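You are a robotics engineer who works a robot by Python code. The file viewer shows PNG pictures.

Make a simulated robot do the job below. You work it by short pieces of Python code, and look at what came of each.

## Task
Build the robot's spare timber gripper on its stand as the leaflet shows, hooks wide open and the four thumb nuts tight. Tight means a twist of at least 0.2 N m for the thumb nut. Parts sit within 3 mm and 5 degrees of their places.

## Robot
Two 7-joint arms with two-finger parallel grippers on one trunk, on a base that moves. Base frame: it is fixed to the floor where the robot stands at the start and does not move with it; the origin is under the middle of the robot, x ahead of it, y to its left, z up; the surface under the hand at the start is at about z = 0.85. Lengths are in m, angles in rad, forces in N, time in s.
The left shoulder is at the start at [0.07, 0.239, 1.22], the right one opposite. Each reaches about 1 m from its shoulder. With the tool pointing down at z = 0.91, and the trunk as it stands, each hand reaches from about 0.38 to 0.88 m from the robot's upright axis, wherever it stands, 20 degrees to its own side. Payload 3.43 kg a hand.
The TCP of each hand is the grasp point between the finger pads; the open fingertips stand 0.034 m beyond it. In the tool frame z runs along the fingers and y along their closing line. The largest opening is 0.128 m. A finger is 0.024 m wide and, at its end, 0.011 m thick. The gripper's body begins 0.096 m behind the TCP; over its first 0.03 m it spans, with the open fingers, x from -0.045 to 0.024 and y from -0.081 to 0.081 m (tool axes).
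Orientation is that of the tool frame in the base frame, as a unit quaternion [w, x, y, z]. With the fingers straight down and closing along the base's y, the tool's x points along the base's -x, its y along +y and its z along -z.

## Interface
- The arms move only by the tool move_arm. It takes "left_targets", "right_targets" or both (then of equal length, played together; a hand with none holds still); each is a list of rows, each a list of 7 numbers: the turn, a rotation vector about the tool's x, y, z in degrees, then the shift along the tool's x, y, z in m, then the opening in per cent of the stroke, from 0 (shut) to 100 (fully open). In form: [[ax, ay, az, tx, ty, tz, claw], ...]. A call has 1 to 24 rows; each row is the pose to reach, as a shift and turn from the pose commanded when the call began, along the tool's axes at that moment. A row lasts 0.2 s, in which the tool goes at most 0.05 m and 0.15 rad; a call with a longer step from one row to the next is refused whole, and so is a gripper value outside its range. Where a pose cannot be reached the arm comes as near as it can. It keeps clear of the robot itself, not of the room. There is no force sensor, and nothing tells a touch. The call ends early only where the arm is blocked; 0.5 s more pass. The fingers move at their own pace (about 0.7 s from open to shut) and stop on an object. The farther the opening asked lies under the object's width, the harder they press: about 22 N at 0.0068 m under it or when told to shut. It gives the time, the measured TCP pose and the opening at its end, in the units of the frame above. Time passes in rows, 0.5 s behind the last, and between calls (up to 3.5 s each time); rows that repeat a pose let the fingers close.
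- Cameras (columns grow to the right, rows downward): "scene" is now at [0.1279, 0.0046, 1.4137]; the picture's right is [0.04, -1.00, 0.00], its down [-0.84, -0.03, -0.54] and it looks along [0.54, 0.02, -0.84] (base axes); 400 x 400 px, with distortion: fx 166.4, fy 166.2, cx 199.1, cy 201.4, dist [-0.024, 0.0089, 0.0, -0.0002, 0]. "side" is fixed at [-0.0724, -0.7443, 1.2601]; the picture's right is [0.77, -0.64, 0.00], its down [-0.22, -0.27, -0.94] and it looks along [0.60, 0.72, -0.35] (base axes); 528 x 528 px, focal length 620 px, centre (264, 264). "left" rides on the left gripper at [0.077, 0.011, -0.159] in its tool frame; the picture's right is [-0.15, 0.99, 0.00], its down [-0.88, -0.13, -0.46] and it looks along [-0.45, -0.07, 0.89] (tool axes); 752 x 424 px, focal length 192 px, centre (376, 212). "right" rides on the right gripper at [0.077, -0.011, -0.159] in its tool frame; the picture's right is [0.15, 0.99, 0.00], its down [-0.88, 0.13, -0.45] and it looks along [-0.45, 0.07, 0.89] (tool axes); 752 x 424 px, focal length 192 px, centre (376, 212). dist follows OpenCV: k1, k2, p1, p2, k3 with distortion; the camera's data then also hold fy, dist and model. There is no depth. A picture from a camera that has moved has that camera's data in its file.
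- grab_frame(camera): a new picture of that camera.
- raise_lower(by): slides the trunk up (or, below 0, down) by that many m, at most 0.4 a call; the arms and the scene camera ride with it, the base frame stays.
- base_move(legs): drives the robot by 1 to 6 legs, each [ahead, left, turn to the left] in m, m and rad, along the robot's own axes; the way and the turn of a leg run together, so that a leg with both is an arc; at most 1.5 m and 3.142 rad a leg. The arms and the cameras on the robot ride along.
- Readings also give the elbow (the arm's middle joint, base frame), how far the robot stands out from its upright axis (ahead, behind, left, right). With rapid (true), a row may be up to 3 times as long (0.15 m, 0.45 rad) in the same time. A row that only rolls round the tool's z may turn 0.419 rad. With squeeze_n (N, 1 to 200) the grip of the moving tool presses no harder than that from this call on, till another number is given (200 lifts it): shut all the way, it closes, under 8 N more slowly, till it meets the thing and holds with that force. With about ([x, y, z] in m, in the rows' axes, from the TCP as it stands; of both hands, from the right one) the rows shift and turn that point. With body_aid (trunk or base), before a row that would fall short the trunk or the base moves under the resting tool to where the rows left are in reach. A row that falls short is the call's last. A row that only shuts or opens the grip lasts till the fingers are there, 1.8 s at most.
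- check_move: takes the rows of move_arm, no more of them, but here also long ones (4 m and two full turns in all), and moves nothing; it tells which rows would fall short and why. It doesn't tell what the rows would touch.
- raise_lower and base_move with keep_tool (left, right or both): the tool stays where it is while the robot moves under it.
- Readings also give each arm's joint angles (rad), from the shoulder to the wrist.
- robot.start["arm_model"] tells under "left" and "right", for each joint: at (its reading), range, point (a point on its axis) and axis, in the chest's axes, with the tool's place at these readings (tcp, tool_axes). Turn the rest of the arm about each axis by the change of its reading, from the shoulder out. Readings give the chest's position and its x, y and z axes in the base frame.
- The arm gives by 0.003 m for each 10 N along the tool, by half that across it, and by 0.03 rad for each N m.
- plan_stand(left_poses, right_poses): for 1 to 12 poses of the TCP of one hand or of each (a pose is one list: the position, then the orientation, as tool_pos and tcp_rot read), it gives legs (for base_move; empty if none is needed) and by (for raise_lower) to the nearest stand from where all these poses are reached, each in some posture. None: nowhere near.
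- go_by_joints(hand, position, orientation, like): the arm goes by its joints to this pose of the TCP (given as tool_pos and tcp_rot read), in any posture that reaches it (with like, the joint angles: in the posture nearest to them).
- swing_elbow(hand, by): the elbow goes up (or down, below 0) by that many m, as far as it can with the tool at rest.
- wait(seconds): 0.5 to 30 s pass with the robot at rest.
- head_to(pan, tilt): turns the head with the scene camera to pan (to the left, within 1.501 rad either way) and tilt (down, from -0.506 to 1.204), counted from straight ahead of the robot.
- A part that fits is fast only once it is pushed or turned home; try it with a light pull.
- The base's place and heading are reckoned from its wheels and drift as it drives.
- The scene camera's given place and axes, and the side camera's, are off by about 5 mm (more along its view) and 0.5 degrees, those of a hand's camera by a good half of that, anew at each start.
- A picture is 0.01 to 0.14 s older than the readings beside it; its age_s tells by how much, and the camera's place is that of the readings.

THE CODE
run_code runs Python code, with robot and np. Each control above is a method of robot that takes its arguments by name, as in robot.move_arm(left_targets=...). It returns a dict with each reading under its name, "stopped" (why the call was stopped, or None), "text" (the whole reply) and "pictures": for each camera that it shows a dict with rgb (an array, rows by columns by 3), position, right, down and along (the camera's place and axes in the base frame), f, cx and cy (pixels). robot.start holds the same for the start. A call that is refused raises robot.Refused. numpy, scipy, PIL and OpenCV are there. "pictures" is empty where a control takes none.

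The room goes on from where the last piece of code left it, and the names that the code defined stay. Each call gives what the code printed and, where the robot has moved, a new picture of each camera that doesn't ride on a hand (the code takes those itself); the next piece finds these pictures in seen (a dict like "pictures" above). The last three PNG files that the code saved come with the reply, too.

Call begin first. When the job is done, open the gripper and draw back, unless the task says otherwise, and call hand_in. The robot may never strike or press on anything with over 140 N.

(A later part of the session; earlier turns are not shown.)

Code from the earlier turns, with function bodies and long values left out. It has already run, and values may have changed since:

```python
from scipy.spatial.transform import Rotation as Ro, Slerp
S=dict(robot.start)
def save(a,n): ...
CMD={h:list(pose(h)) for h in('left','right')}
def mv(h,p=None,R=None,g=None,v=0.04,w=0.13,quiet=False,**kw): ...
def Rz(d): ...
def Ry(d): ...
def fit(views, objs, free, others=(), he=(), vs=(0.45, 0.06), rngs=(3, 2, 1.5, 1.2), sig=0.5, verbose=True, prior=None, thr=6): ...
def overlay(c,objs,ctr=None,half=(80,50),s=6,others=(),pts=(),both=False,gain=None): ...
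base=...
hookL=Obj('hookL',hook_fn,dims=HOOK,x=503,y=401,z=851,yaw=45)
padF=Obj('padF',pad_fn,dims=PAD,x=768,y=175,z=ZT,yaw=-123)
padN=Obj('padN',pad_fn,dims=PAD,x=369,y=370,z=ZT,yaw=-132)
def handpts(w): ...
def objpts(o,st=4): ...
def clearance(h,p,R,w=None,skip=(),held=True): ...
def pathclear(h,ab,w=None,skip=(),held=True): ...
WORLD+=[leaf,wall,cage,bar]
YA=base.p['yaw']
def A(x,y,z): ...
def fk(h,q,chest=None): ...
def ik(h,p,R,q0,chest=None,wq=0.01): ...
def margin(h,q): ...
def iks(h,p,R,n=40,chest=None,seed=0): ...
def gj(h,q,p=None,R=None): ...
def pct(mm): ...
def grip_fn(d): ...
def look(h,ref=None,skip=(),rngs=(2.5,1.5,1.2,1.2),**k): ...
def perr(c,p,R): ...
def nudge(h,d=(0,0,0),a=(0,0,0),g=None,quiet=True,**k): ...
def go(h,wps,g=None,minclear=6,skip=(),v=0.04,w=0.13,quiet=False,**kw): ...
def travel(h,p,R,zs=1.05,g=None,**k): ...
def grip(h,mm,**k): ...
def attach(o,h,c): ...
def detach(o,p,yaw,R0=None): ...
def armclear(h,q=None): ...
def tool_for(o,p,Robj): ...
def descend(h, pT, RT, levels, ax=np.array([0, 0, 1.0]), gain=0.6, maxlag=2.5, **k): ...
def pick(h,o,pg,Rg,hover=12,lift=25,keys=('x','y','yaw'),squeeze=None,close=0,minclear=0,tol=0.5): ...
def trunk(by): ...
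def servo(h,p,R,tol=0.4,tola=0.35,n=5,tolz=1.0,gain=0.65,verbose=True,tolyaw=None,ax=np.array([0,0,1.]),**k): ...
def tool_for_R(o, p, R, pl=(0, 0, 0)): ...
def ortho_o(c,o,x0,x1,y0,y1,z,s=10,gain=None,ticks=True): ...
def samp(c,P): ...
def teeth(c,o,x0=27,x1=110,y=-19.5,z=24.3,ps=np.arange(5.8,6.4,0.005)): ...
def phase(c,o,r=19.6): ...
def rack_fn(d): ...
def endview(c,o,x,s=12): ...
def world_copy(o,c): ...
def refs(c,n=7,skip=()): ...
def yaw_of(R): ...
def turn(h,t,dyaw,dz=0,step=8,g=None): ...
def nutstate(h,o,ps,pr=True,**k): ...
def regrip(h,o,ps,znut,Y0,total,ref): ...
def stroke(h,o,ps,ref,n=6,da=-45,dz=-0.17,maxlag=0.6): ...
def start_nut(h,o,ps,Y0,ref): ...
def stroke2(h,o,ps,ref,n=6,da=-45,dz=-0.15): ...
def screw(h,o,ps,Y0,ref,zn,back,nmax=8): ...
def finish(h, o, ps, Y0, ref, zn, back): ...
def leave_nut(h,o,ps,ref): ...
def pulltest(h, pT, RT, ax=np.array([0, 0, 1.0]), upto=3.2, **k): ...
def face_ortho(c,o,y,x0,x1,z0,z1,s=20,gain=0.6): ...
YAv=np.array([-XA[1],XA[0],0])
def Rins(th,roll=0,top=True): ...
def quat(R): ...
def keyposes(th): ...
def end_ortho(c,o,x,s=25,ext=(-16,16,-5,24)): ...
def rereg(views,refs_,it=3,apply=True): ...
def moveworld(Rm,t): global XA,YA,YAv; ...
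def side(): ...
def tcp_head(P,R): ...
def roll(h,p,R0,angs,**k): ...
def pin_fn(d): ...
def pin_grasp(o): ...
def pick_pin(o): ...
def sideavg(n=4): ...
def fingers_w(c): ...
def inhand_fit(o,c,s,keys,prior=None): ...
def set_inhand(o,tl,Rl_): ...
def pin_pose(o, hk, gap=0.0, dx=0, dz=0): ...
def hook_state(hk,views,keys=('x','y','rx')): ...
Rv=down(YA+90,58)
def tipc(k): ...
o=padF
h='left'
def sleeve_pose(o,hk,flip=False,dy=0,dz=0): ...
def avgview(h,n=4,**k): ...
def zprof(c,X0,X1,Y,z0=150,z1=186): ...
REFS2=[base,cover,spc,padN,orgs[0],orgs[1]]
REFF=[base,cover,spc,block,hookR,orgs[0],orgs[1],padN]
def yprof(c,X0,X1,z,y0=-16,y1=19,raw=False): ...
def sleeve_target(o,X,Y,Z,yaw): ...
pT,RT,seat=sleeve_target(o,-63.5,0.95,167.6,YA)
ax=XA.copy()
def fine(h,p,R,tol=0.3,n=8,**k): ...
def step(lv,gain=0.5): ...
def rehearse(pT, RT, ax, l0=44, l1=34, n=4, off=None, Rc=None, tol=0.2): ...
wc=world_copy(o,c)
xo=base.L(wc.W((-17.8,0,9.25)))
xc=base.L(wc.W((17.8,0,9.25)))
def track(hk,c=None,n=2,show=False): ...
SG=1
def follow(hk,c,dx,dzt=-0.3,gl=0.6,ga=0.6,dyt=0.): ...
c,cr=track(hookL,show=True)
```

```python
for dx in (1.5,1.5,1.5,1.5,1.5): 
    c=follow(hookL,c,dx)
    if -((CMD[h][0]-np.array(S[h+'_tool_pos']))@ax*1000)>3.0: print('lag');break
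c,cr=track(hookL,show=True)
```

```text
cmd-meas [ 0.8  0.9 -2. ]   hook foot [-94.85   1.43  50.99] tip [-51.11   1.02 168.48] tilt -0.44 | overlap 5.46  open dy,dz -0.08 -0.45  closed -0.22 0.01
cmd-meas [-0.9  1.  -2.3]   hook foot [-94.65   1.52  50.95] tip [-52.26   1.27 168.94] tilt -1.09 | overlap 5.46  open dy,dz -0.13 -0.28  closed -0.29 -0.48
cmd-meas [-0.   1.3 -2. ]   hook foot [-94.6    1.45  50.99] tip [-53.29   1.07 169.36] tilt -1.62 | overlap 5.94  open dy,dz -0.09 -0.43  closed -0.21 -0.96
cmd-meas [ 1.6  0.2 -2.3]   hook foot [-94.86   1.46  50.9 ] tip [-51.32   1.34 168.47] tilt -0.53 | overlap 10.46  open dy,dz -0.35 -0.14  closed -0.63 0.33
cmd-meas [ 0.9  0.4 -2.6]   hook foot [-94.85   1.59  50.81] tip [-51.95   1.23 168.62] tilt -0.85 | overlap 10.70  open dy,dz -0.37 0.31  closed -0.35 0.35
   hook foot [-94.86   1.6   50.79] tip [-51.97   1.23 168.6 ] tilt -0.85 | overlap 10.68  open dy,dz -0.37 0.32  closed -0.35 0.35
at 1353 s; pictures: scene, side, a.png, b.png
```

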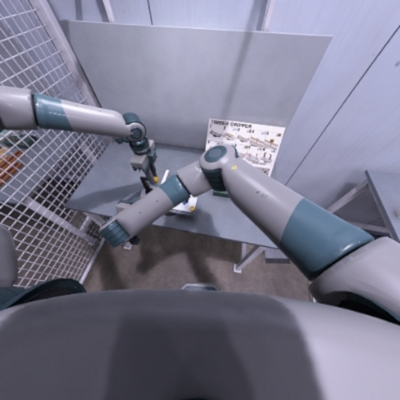

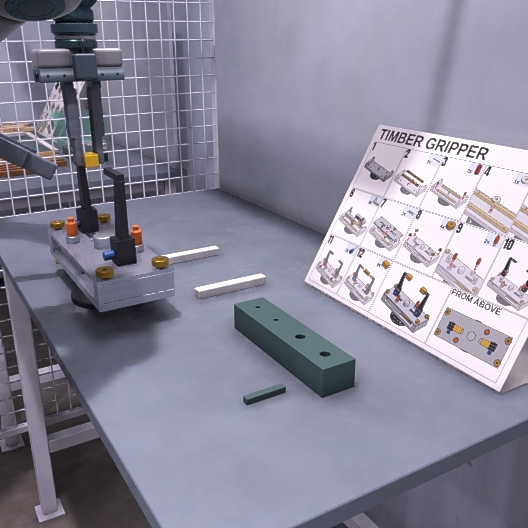

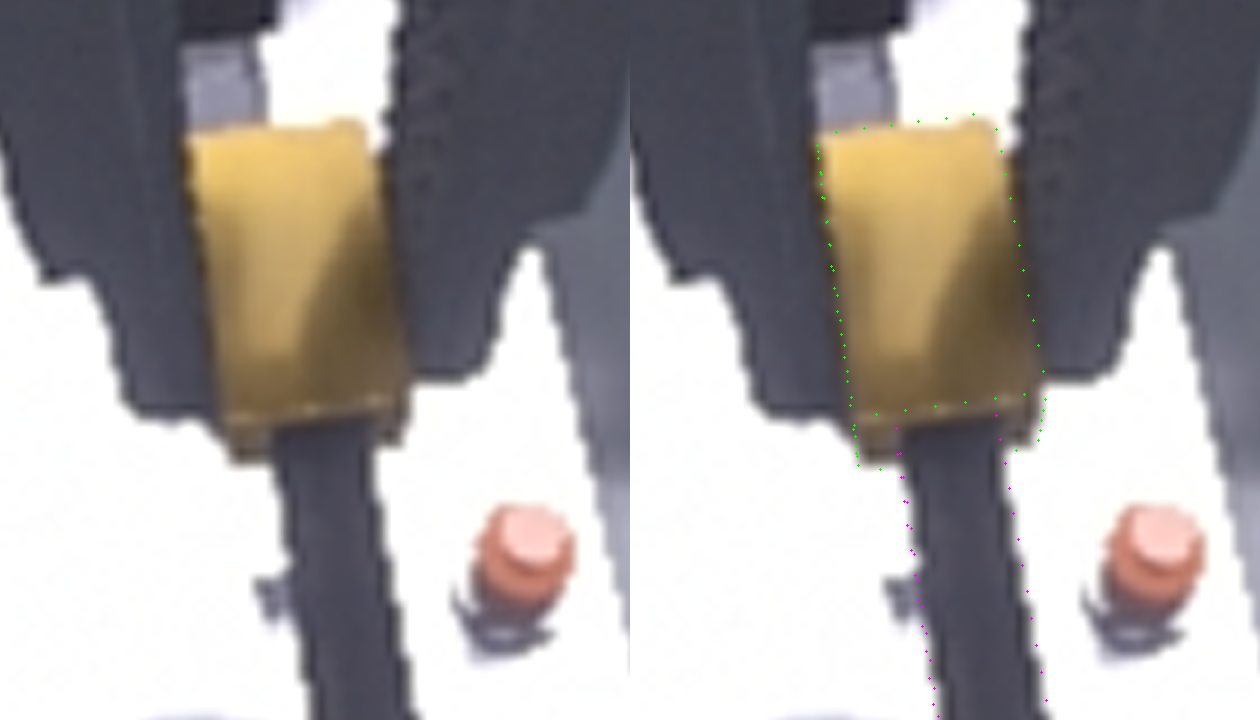

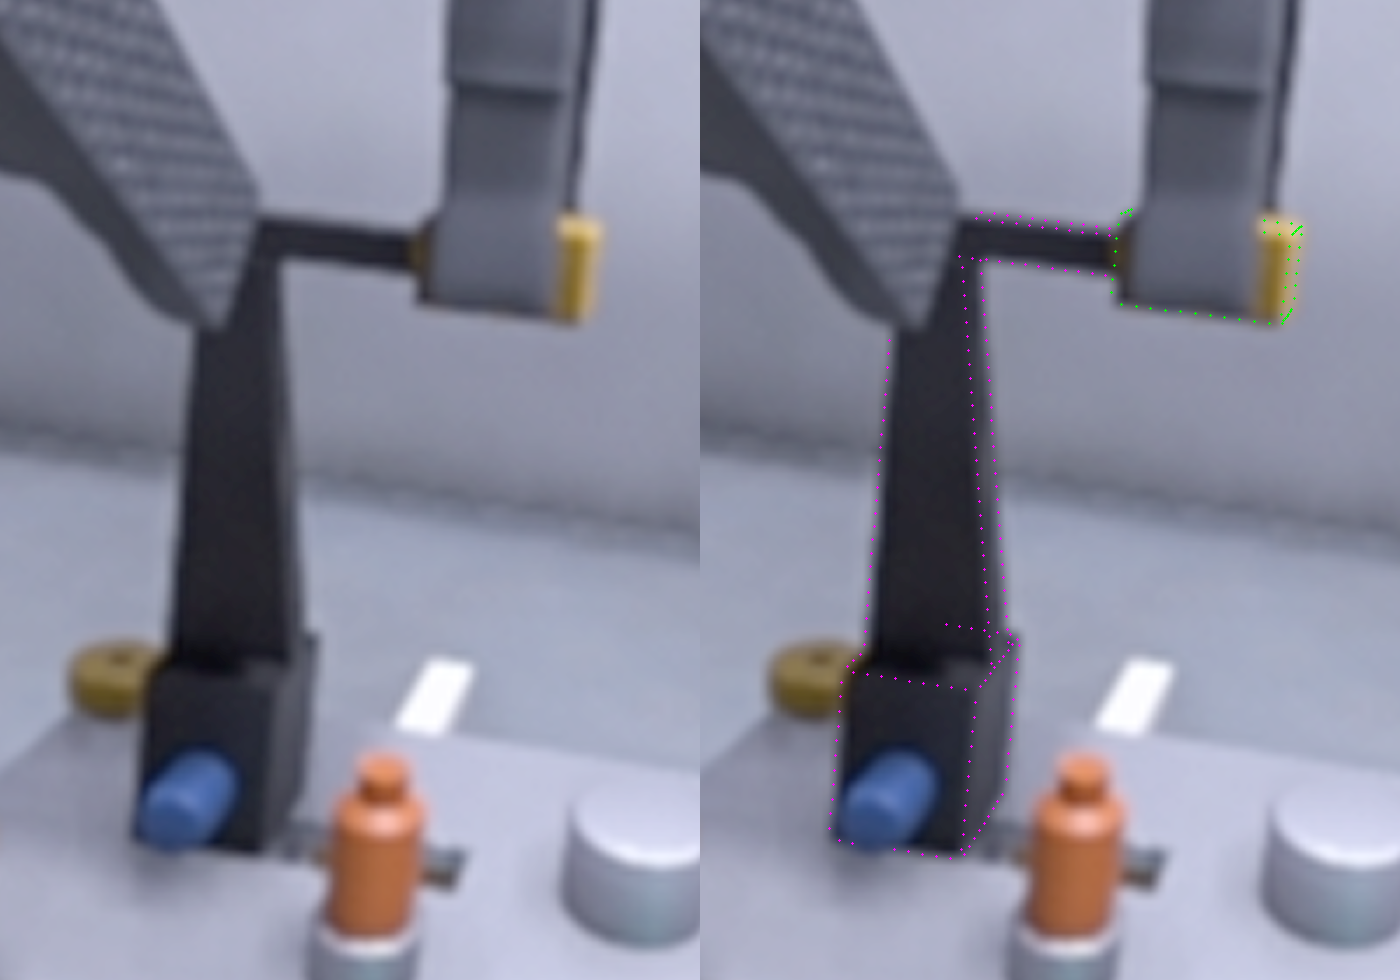

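```python
def overlap(hk,c):
    return hk.d['t1']-hk.L(world_copy(o,c).W((-17.8*SG,0,9.25)))[0]
for i in range(14):
    c=follow(hookL,c,2.0,gl=0.5,ga=0.4)
    lagx=-((CMD[h][0]-np.array(S[h+'_tool_pos']))@ax*1000)
    if lagx>2.5 or hookL.p['ry']<-3 or overlap(hookL,c)>29.5: print('stop',lagx);break
c,cr=track(hookL,show=True)
```

```text
cmd-meas [-0.5  1.3 -2.8]   hook foot [-94.58   1.3   51.01] tip [-52.75   1.1  169.2 ] tilt -1.36 | overlap 11.28  open dy,dz -0.40 -0.17  closed -0.42 -0.54
cmd-meas [ 0.6 -0.1 -2.6]   hook foot [-94.82   1.39  50.84] tip [-51.43   1.36 168.46] tilt -0.60 | overlap 15.56  open dy,dz 0.29 -0.11  closed 0.42 0.08
cmd-meas [ 0.4 -0.2 -2.6]   hook foot [-94.76   1.51  50.8 ] tip [-52.32   1.21 168.78] tilt -1.07 | overlap 15.99  open dy,dz 0.25 -0.14  closed 0.35 -0.27
cmd-meas [-2.5  1.  -2.4]   hook foot [-94.62   1.4   50.84] tip [-53.19   1.13 169.17] tilt -1.56 | overlap 15.82  open dy,dz 0.28 -0.07  closed 0.41 -0.57
stop 2.527313475939326
   hook foot [-94.62   1.4   50.82] tip [-53.24   1.16 169.17] tilt -1.58 | overlap 15.77  open dy,dz 0.26 -0.08  closed 0.35 -0.59
at 1355 s; pictures: scene, side, a.png, b.png
```

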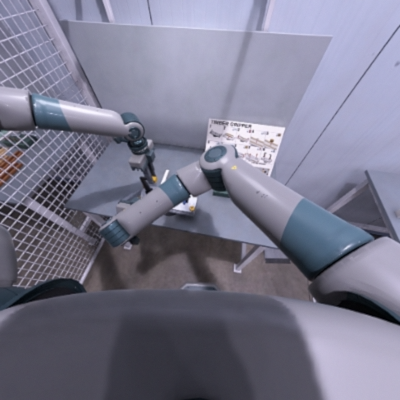

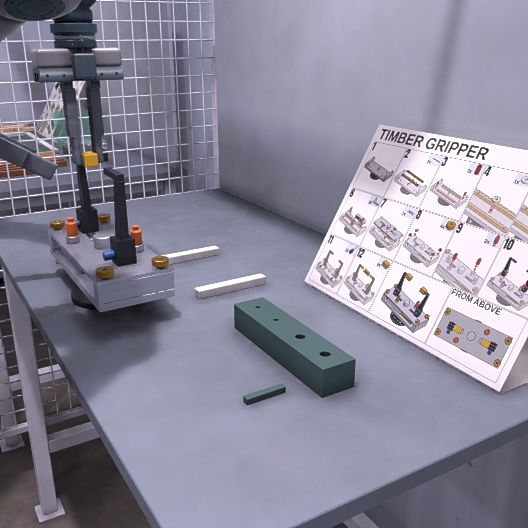

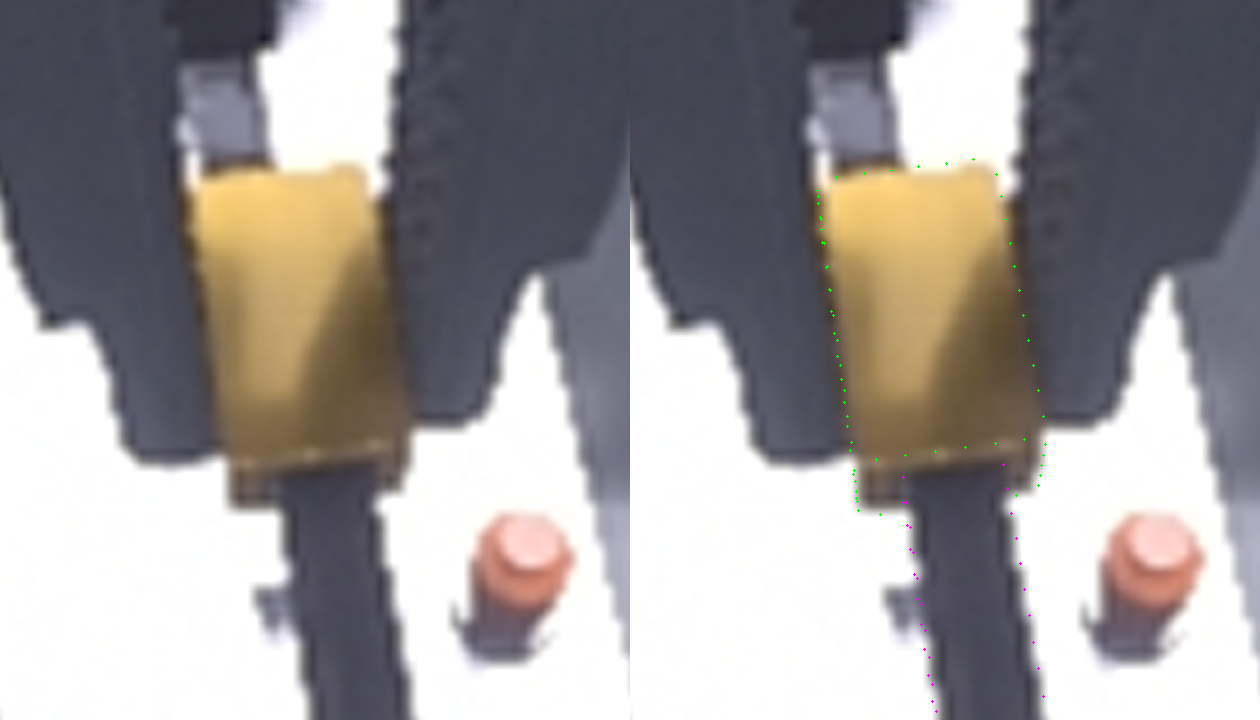

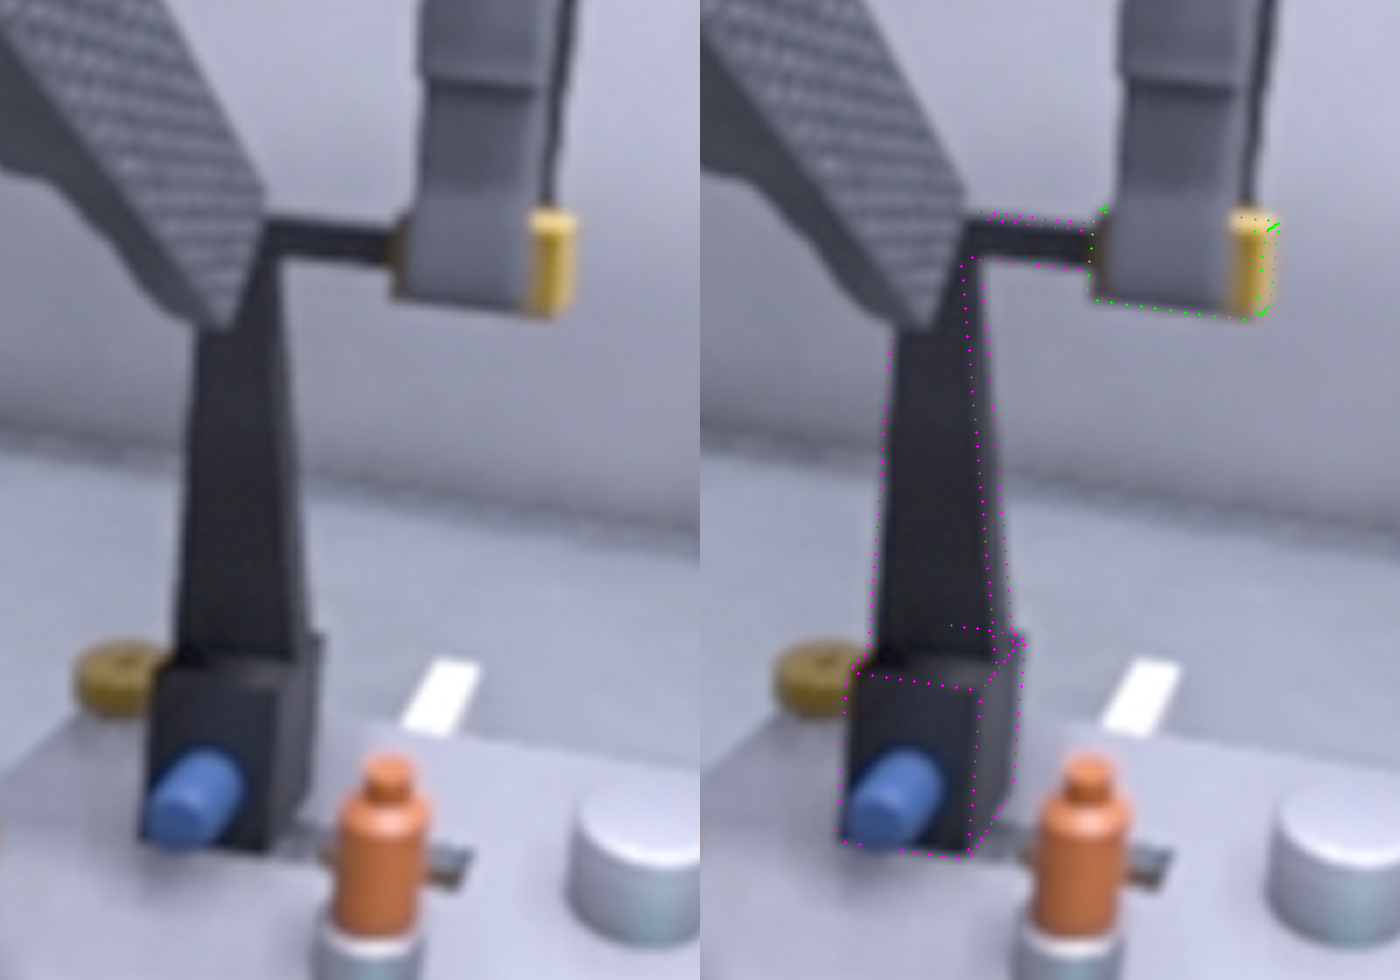

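```python
nudge(h,(0,0,0.7),v=0.003)
for i in range(14):
    c=follow(hookL,c,1.8,gl=0.4,ga=0.4,dzt=-0.05)
    lagx=-((CMD[h][0]-np.array(S[h+'_tool_pos']))@ax*1000)
    if lagx>3.8 or hookL.p['ry']<-3 or overlap(hookL,c)>29.5: print('stop',lagx);break
c,cr=track(hookL,show=True)
```

```text
cmd-meas [ 0.1  0.5 -2.3]   hook foot [-94.54   1.25  50.9 ] tip [-53.61   1.15 169.41] tilt -1.80 | overlap 17.91  open dy,dz 0.36 0.01  closed 0.45 -0.24
cmd-meas [ 0.1  0.3 -2.5]   hook foot [-94.45   1.25  50.88] tip [-53.73   1.24 169.46] tilt -1.90 | overlap 20.22  open dy,dz 0.22 -0.14  closed 0.17 -0.46
cmd-meas [-0.   0.4 -2.7]   hook foot [-94.42   1.34  50.89] tip [-53.58   0.44 169.43] tilt -1.84 | overlap 22.25  open dy,dz -0.11 -0.01  closed 0.34 0.01
cmd-meas [ 0.3  1.  -1. ]   hook foot [-94.44   1.35  50.92] tip [-53.7    0.45 169.49] tilt -1.89 | overlap 23.51  open dy,dz -0.21 -0.41  closed 0.10 -0.35
cmd-meas [-1.5  1.1 -2.8]   hook foot [-94.52   1.42  50.91] tip [-53.81   0.5  169.48] tilt -1.90 | overlap 24.17  open dy,dz -0.07 0.12  closed -0.02 0.22
cmd-meas [ 0.6  1.9 -1.9]   hook foot [-94.49   1.14  51.04] tip [-53.46   0.46 169.51] tilt -1.75 | overlap 27.93  open dy,dz -0.22 -0.37  closed -0.36 -0.15
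cmd-meas [-0.8  1.7 -1.7]   hook foot [-94.47   1.22  50.97] tip [-53.48   0.89 169.46] tilt -1.77 | overlap 28.11  open dy,dz -0.25 -0.14  closed -0.43 -0.26
cmd-meas [-0.   1.3 -3.1]   hook foot [-94.42   1.    51.02] tip [-53.48   0.99 169.52] tilt -1.80 | overlap 30.88  open dy,dz 0.24 0.31  closed 0.05 0.17
stop 0.020398575452040397
   hook foot [-94.42   0.99  50.99] tip [-53.48   0.92 169.5 ] tilt -1.79 | overlap 30.89  open dy,dz 0.27 0.33  closed 0.11 0.19
at 1360 s; pictures: scene, side, a.png, b.png
```

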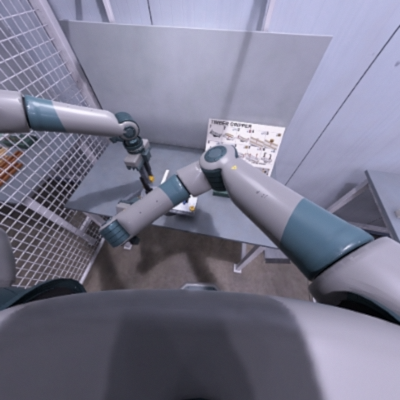

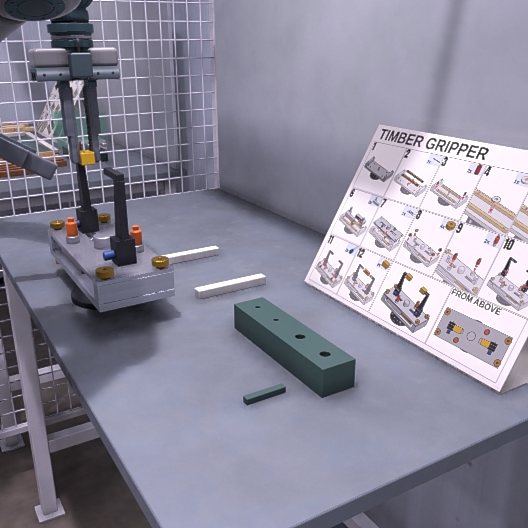

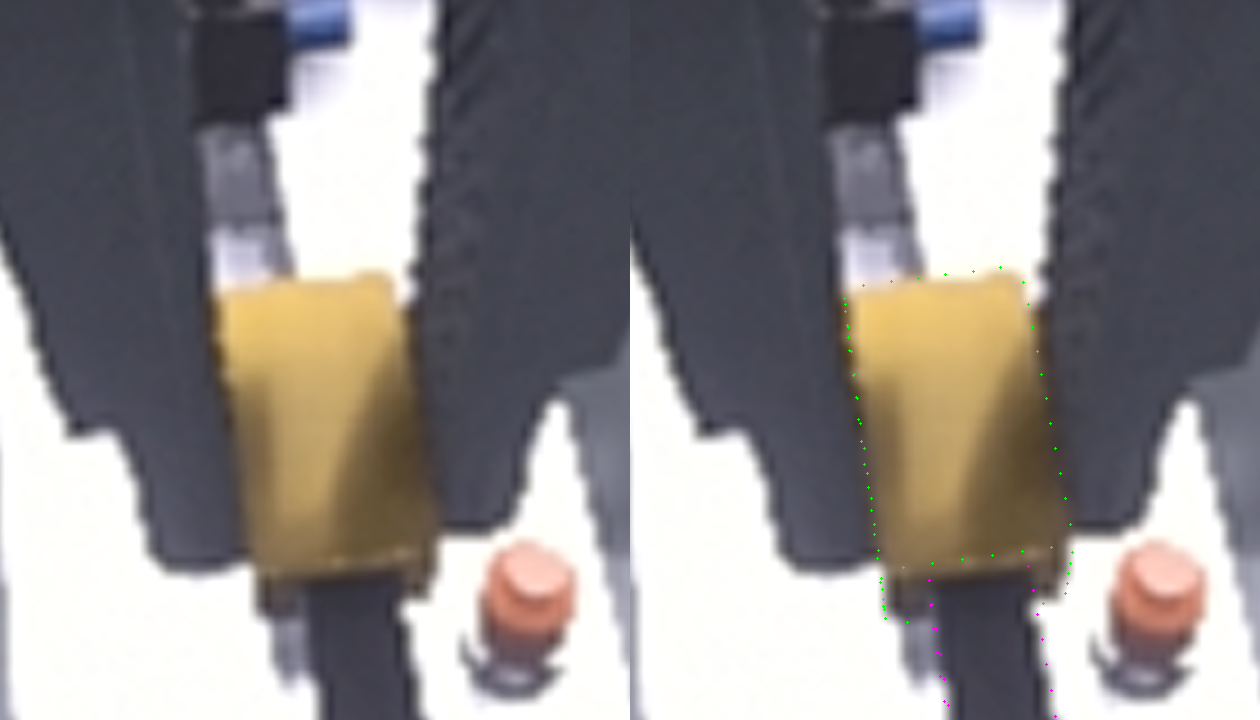

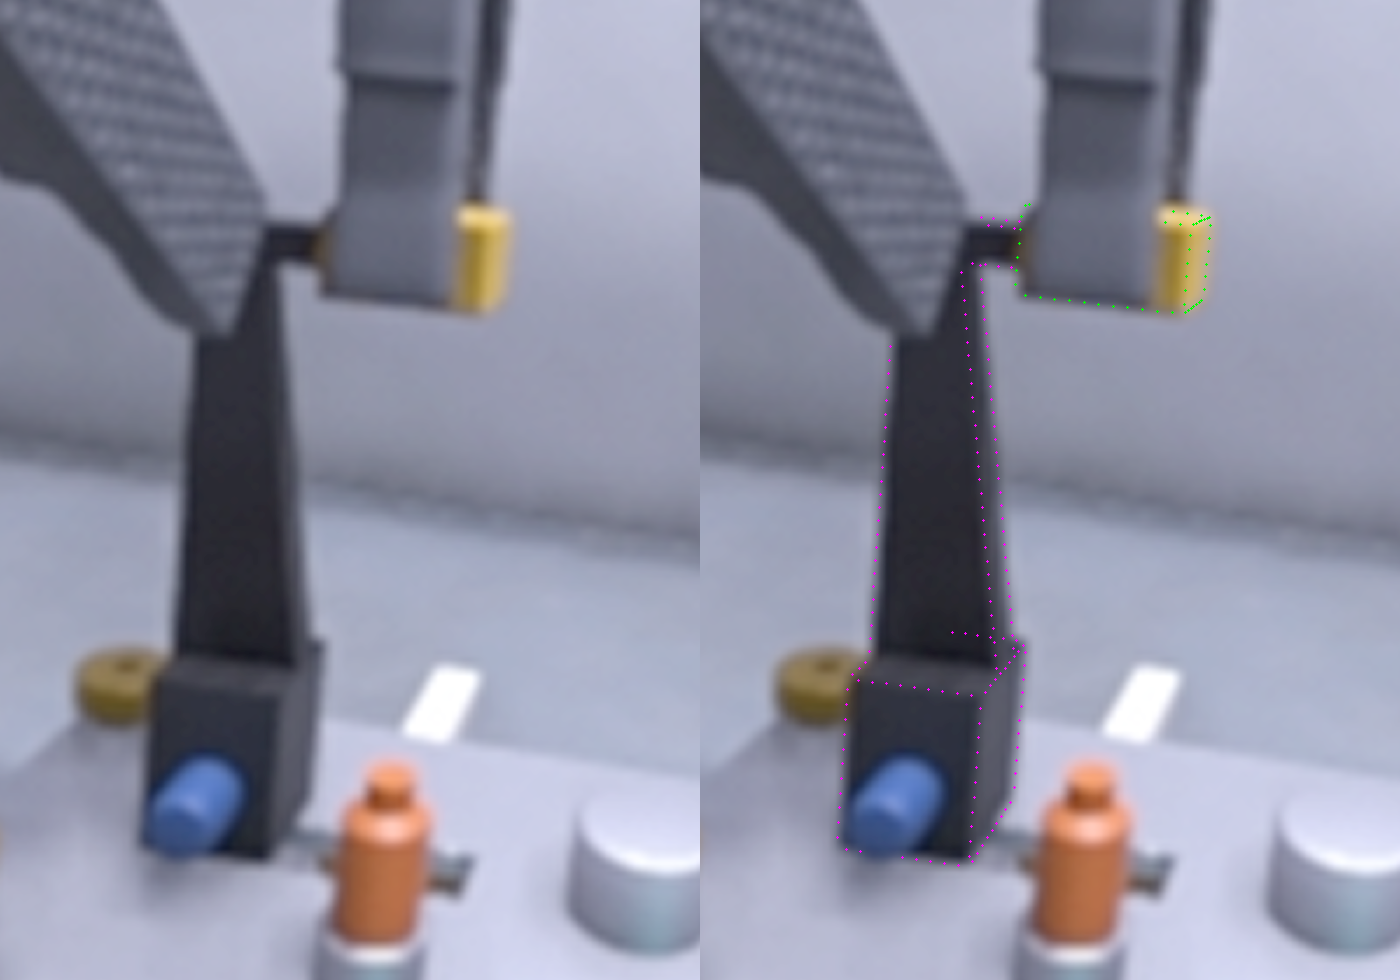

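```python
for i in range(6):
    c=follow(hookL,c,1.3,gl=0.3,ga=0.3,dzt=0)
    lagx=-((CMD[h][0]-np.array(S[h+'_tool_pos']))@ax*1000)
    if lagx>3.0 or hookL.p['ry']<-3.3: print('stop',lagx);break
c,cr=track(hookL,show=True)
```

```text
cmd-meas [-1.2  1.1 -3.2]   hook foot [-94.44   1.06  50.99] tip [-53.56   1.03 169.51] tilt -1.82 | overlap 30.87  open dy,dz 0.32 0.33  closed 0.18 0.17
cmd-meas [-2.3  0.9 -3.4]   hook foot [-94.46   1.12  51.01] tip [-53.75   0.99 169.59] tilt -1.90 | overlap 30.91  open dy,dz 0.37 0.31  closed 0.30 0.14
cmd-meas [-2.7  0.3 -2.9]   hook foot [-95.04   1.1   51.11] tip [-55.42   1.09 170.06] tilt -2.43 | overlap 30.94  open dy,dz 0.31 0.05  closed 0.20 -0.32
cmd-meas [-1.9  0.2 -3.1]   hook foot [-95.39   1.04  51.35] tip [-56.52   1.04 170.55] tilt -2.79 | overlap 31.14  open dy,dz 0.28 0.19  closed 0.10 -0.28
cmd-meas [-3.   0.1 -3.2]   hook foot [-95.4    0.92  51.48] tip [-56.77   0.75 170.76] tilt -2.91 | overlap 31.16  open dy,dz 0.25 -0.31  closed 0.03 -0.79
stop 3.029755141636824
   hook foot [-95.41   0.86  51.56] tip [-56.8    0.65 170.84] tilt -2.92 | overlap 31.18  open dy,dz 0.27 -0.42  closed 0.12 -0.91
at 1362 s; pictures: scene, side, a.png, b.png
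```

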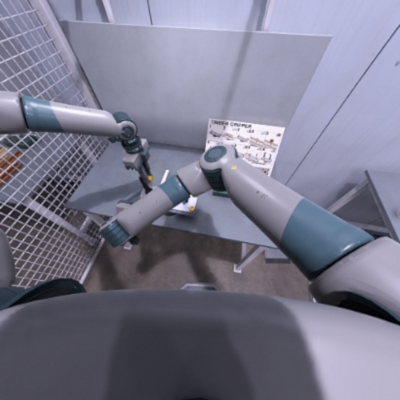

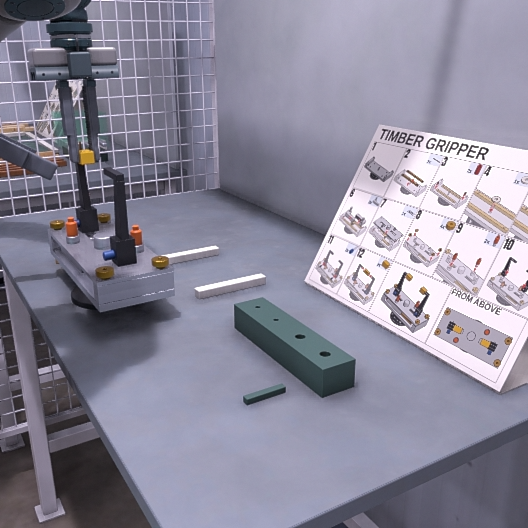

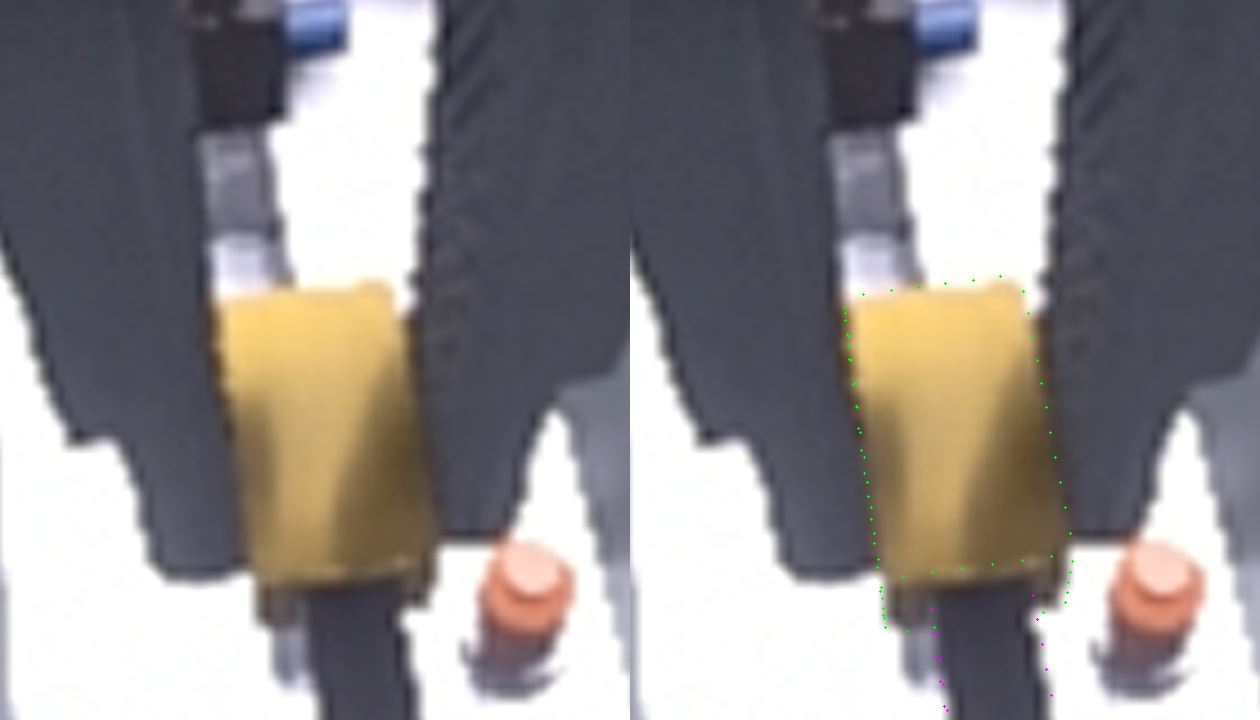

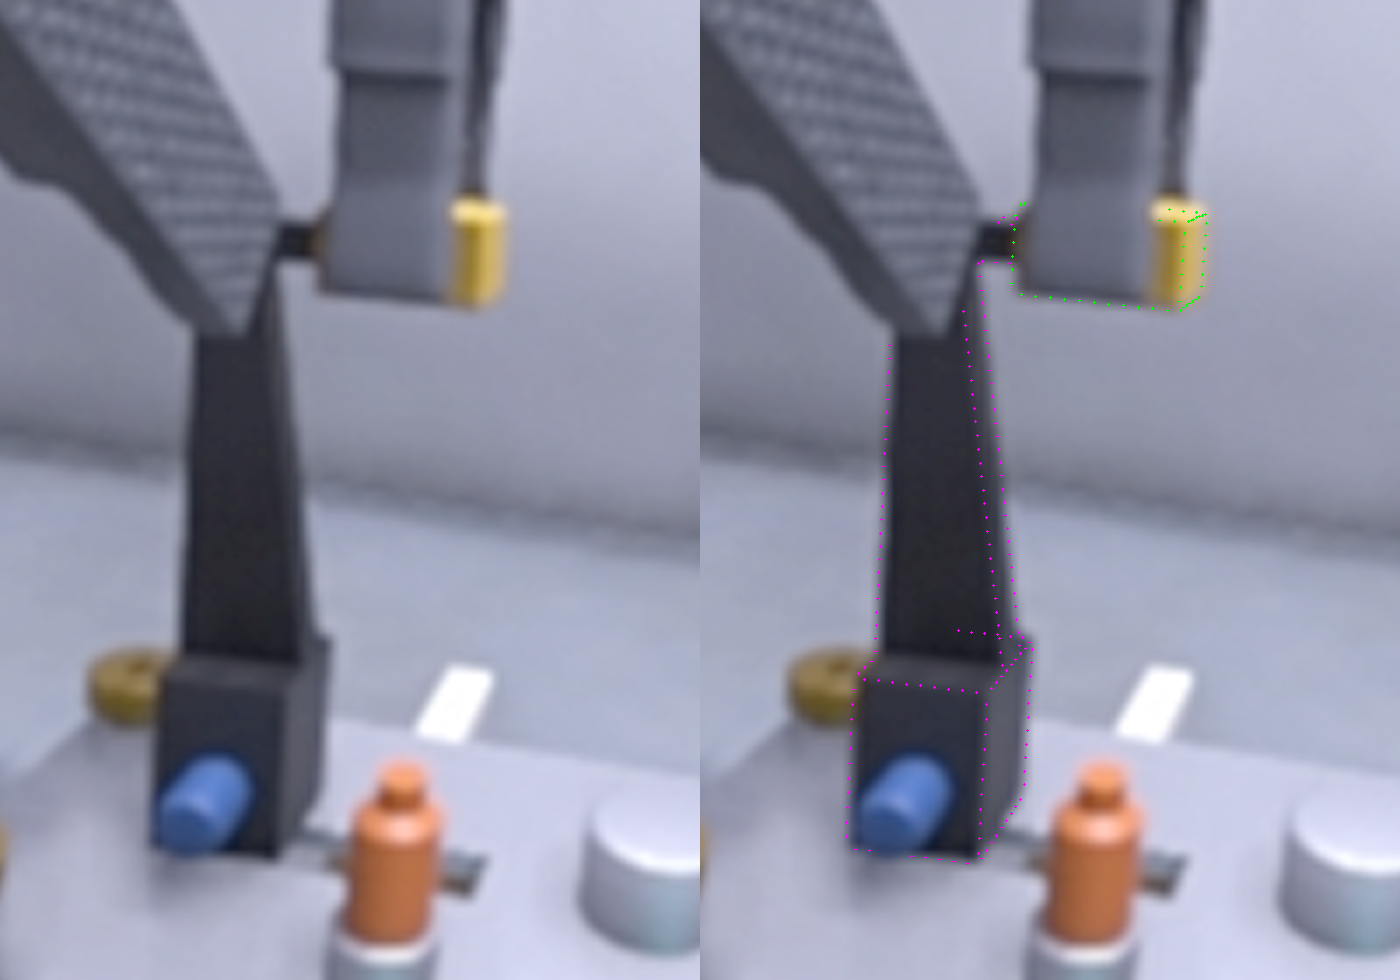

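```python
def upright(hk,c,frac,Xfoot,Ytop=0.4):
    # target: hook upright at Xfoot with the sleeve where it is on the bar
    wc=world_copy(o,c);ov=overlap(hk,c);sx=np.sign(Xfoot)
    Rs=Rz(YA if sx<0 else YA+180)@Rz(0 if SG>0 else 180)
    Po=A(Xfoot-sx*(hk.d['t1']-ov),Ytop,168.1);p=Po-Rs@np.array([-17.8*SG,0,9.25])/1000
    pt,Rt_=tool_for(o,p,Rs);e,a=perr(c,pt,Rt_)
    off=(CMD[h][0]-np.array(S[h+'_tool_pos']))*1000
    want=np.array([0,0,-1.6])
    nudge(h,(e+want-off)*frac,a*frac,v=0.003)
    print('cmd-meas',np.round((lambda v:np.array([v@ax,v@YAv,v[2]]))((CMD[h][0]-np.array(S[h+'_tool_pos']))*1000),1),end='')
    return track(hk)[0]
for fr in (0.3,0.4,0.5,0.7): c=upright(hookL,c,fr,-95.3)
c,cr=track(hookL,show=True)
```

```text
cmd-meas [-0.6 -0.  -3. ]   hook foot [-95.42   1.1   51.36] tip [-56.65   0.69 170.58] tilt -2.84 | overlap 30.80  open dy,dz 0.34 -0.27  closed 0.37 -0.99
cmd-meas [-0.4 -0.4 -2.6]   hook foot [-94.96   1.28  51.17] tip [-54.59   0.59 169.87] tilt -2.07 | overlap 30.65  open dy,dz 0.31 0.01  closed 0.62 -0.81
cmd-meas [ 1.2 -0.5 -2.9]   hook foot [-94.74   1.3   50.96] tip [-53.48   0.65 169.34] tilt -1.64 | overlap 30.81  open dy,dz 0.25 0.30  closed 0.45 -0.50
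cmd-meas [ 0.2 -0.7 -0.7]   hook foot [-94.86   1.01  50.87] tip [-52.31   0.36 168.8 ] tilt -1.01 | overlap 30.57  open dy,dz 0.18 -0.52  closed 0.45 -1.23
   hook foot [-94.85   1.01  50.83] tip [-52.25   0.34 168.75] tilt -0.99 | overlap 30.62  open dy,dz 0.19 -0.47  closed 0.47 -1.17
at 1365 s; pictures: scene, side, a.png, b.png
```

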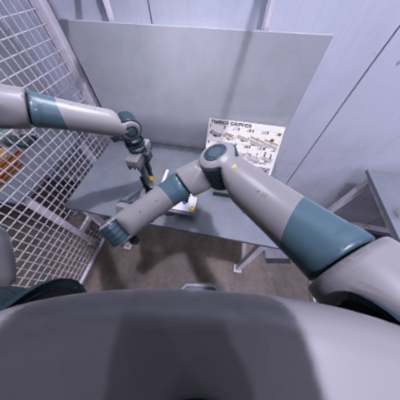

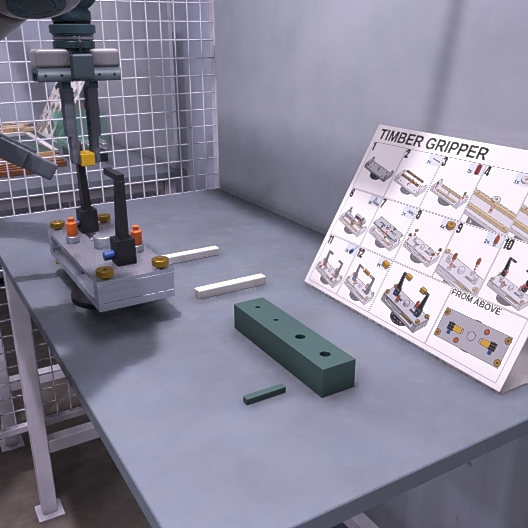

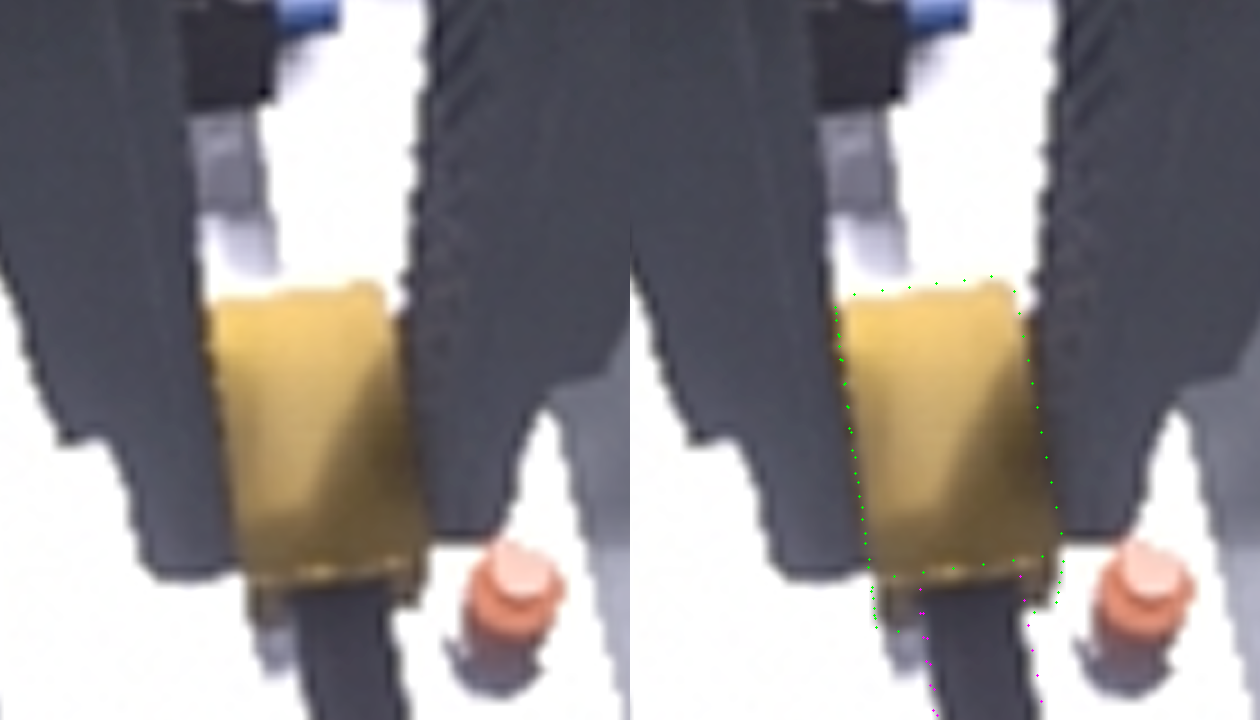

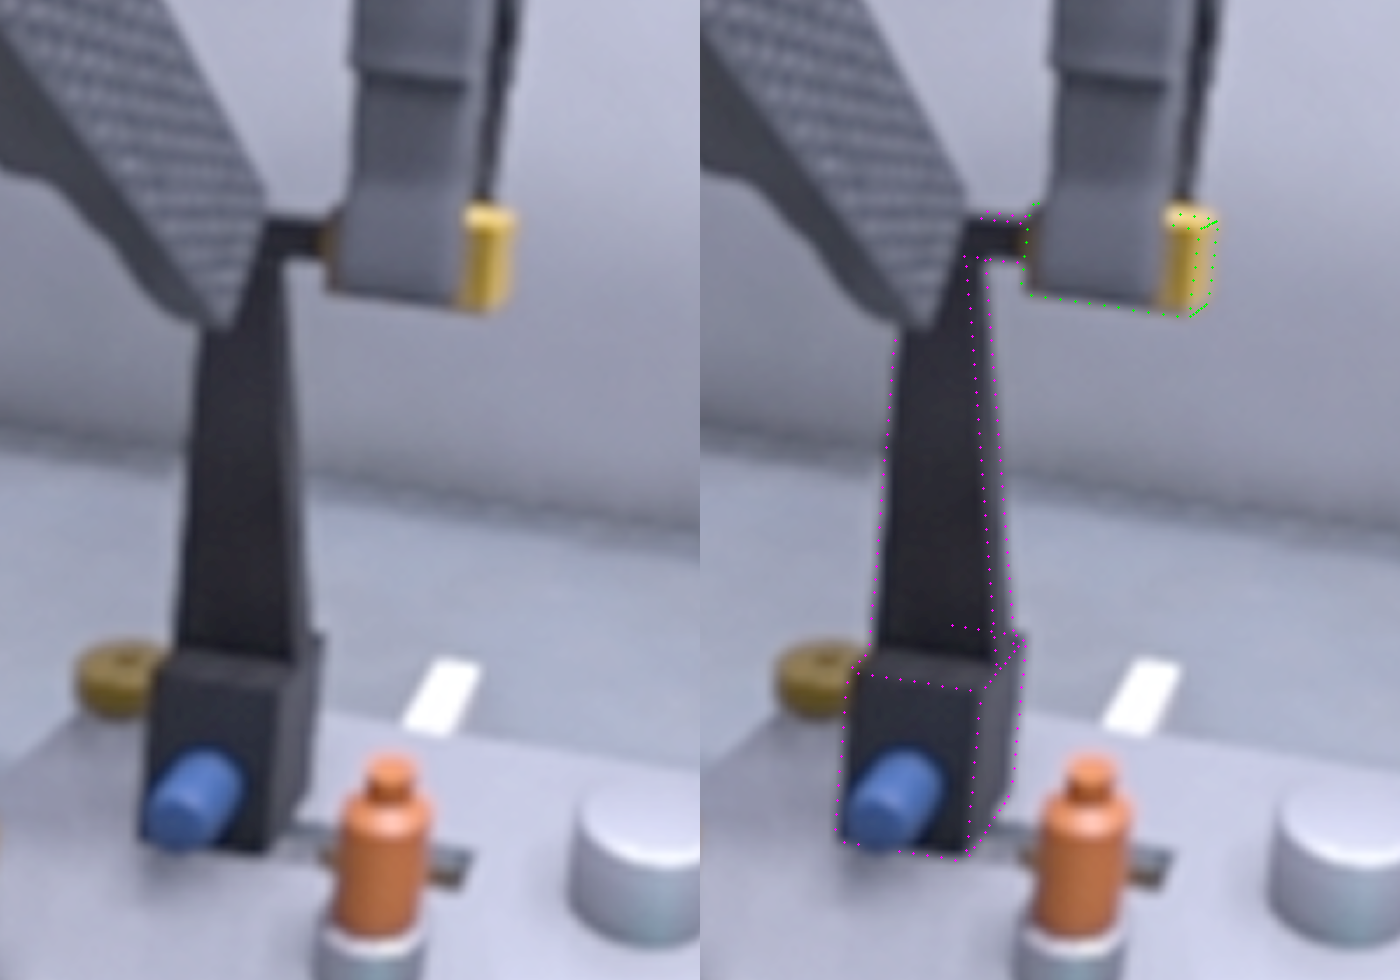

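```python
c=upright(hookL,c,0.7,-95.0)
t,R=o.T(c)
grip(h,38)
detach(o,t,YA)
nudge(h,(0,0,45),v=0.01)
c=look(h,ref=REFS2);cr=avgview('right',3,ref=REFF);s=sideavg(2)
fit([c,cr],[hookL,padF],{hookL:['x','y','z','yaw','rx','ry'],padF:['x','y','z','yaw','ry']},others=WORLD+[fingers_w(c)],vs=None,prior=dict(z=1))
print('hook foot',base.L(hookL.W((0,0,15))),'tip',base.L(tipc(hookL)))
print('sleeve open',base.L(padF.W((-17.8,0,9.25))),'closed',base.L(padF.W((17.8,0,9.25))),'in hook',hookL.L(padF.W((-17.8,0,9.25))))
save(overlay(c,[padF,hookL],tipc(hookL),(35,40),9,both=True,others=WORLD,gain=0.8),'a.png')
save(overlay(cr,[padF,hookL],hookL.W((20,0,80)),(50,70),7,both=True,others=WORLD+[fingers_w(c)],gain=0.7),'b.png')
```

```text
cmd-meas [ 0.4 -0.5 -1.4]   hook foot [-95.03   1.23  50.77] tip [-51.28   0.26 168.26] tilt -0.43 | overlap 30.60  open dy,dz 0.29 -0.03  closed 0.76 -0.36
n 486 med|r| 0.20
  hookL x=367.68(0.15) y=260.45(0.14) z=937.80(0.19) yaw=-99.51(0.35) rx=0.26(0.09) ry=-0.30(0.12)
  padF x=362.32(0.11) y=230.48(0.24) z=1060.28(0.15) yaw=-99.45(0.45) ry=1.03(0.65)
hook foot [-95.0954   1.3005  50.7117] tip [-51.0747   0.623  168.1018]
sleeve open [-82.2081   0.9746 167.7598] closed [-46.614    0.8957 167.1168] in hook [ 13.4955   0.2482 131.9798]
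at 1368 s; pictures: scene, side, a.png, b.png
```

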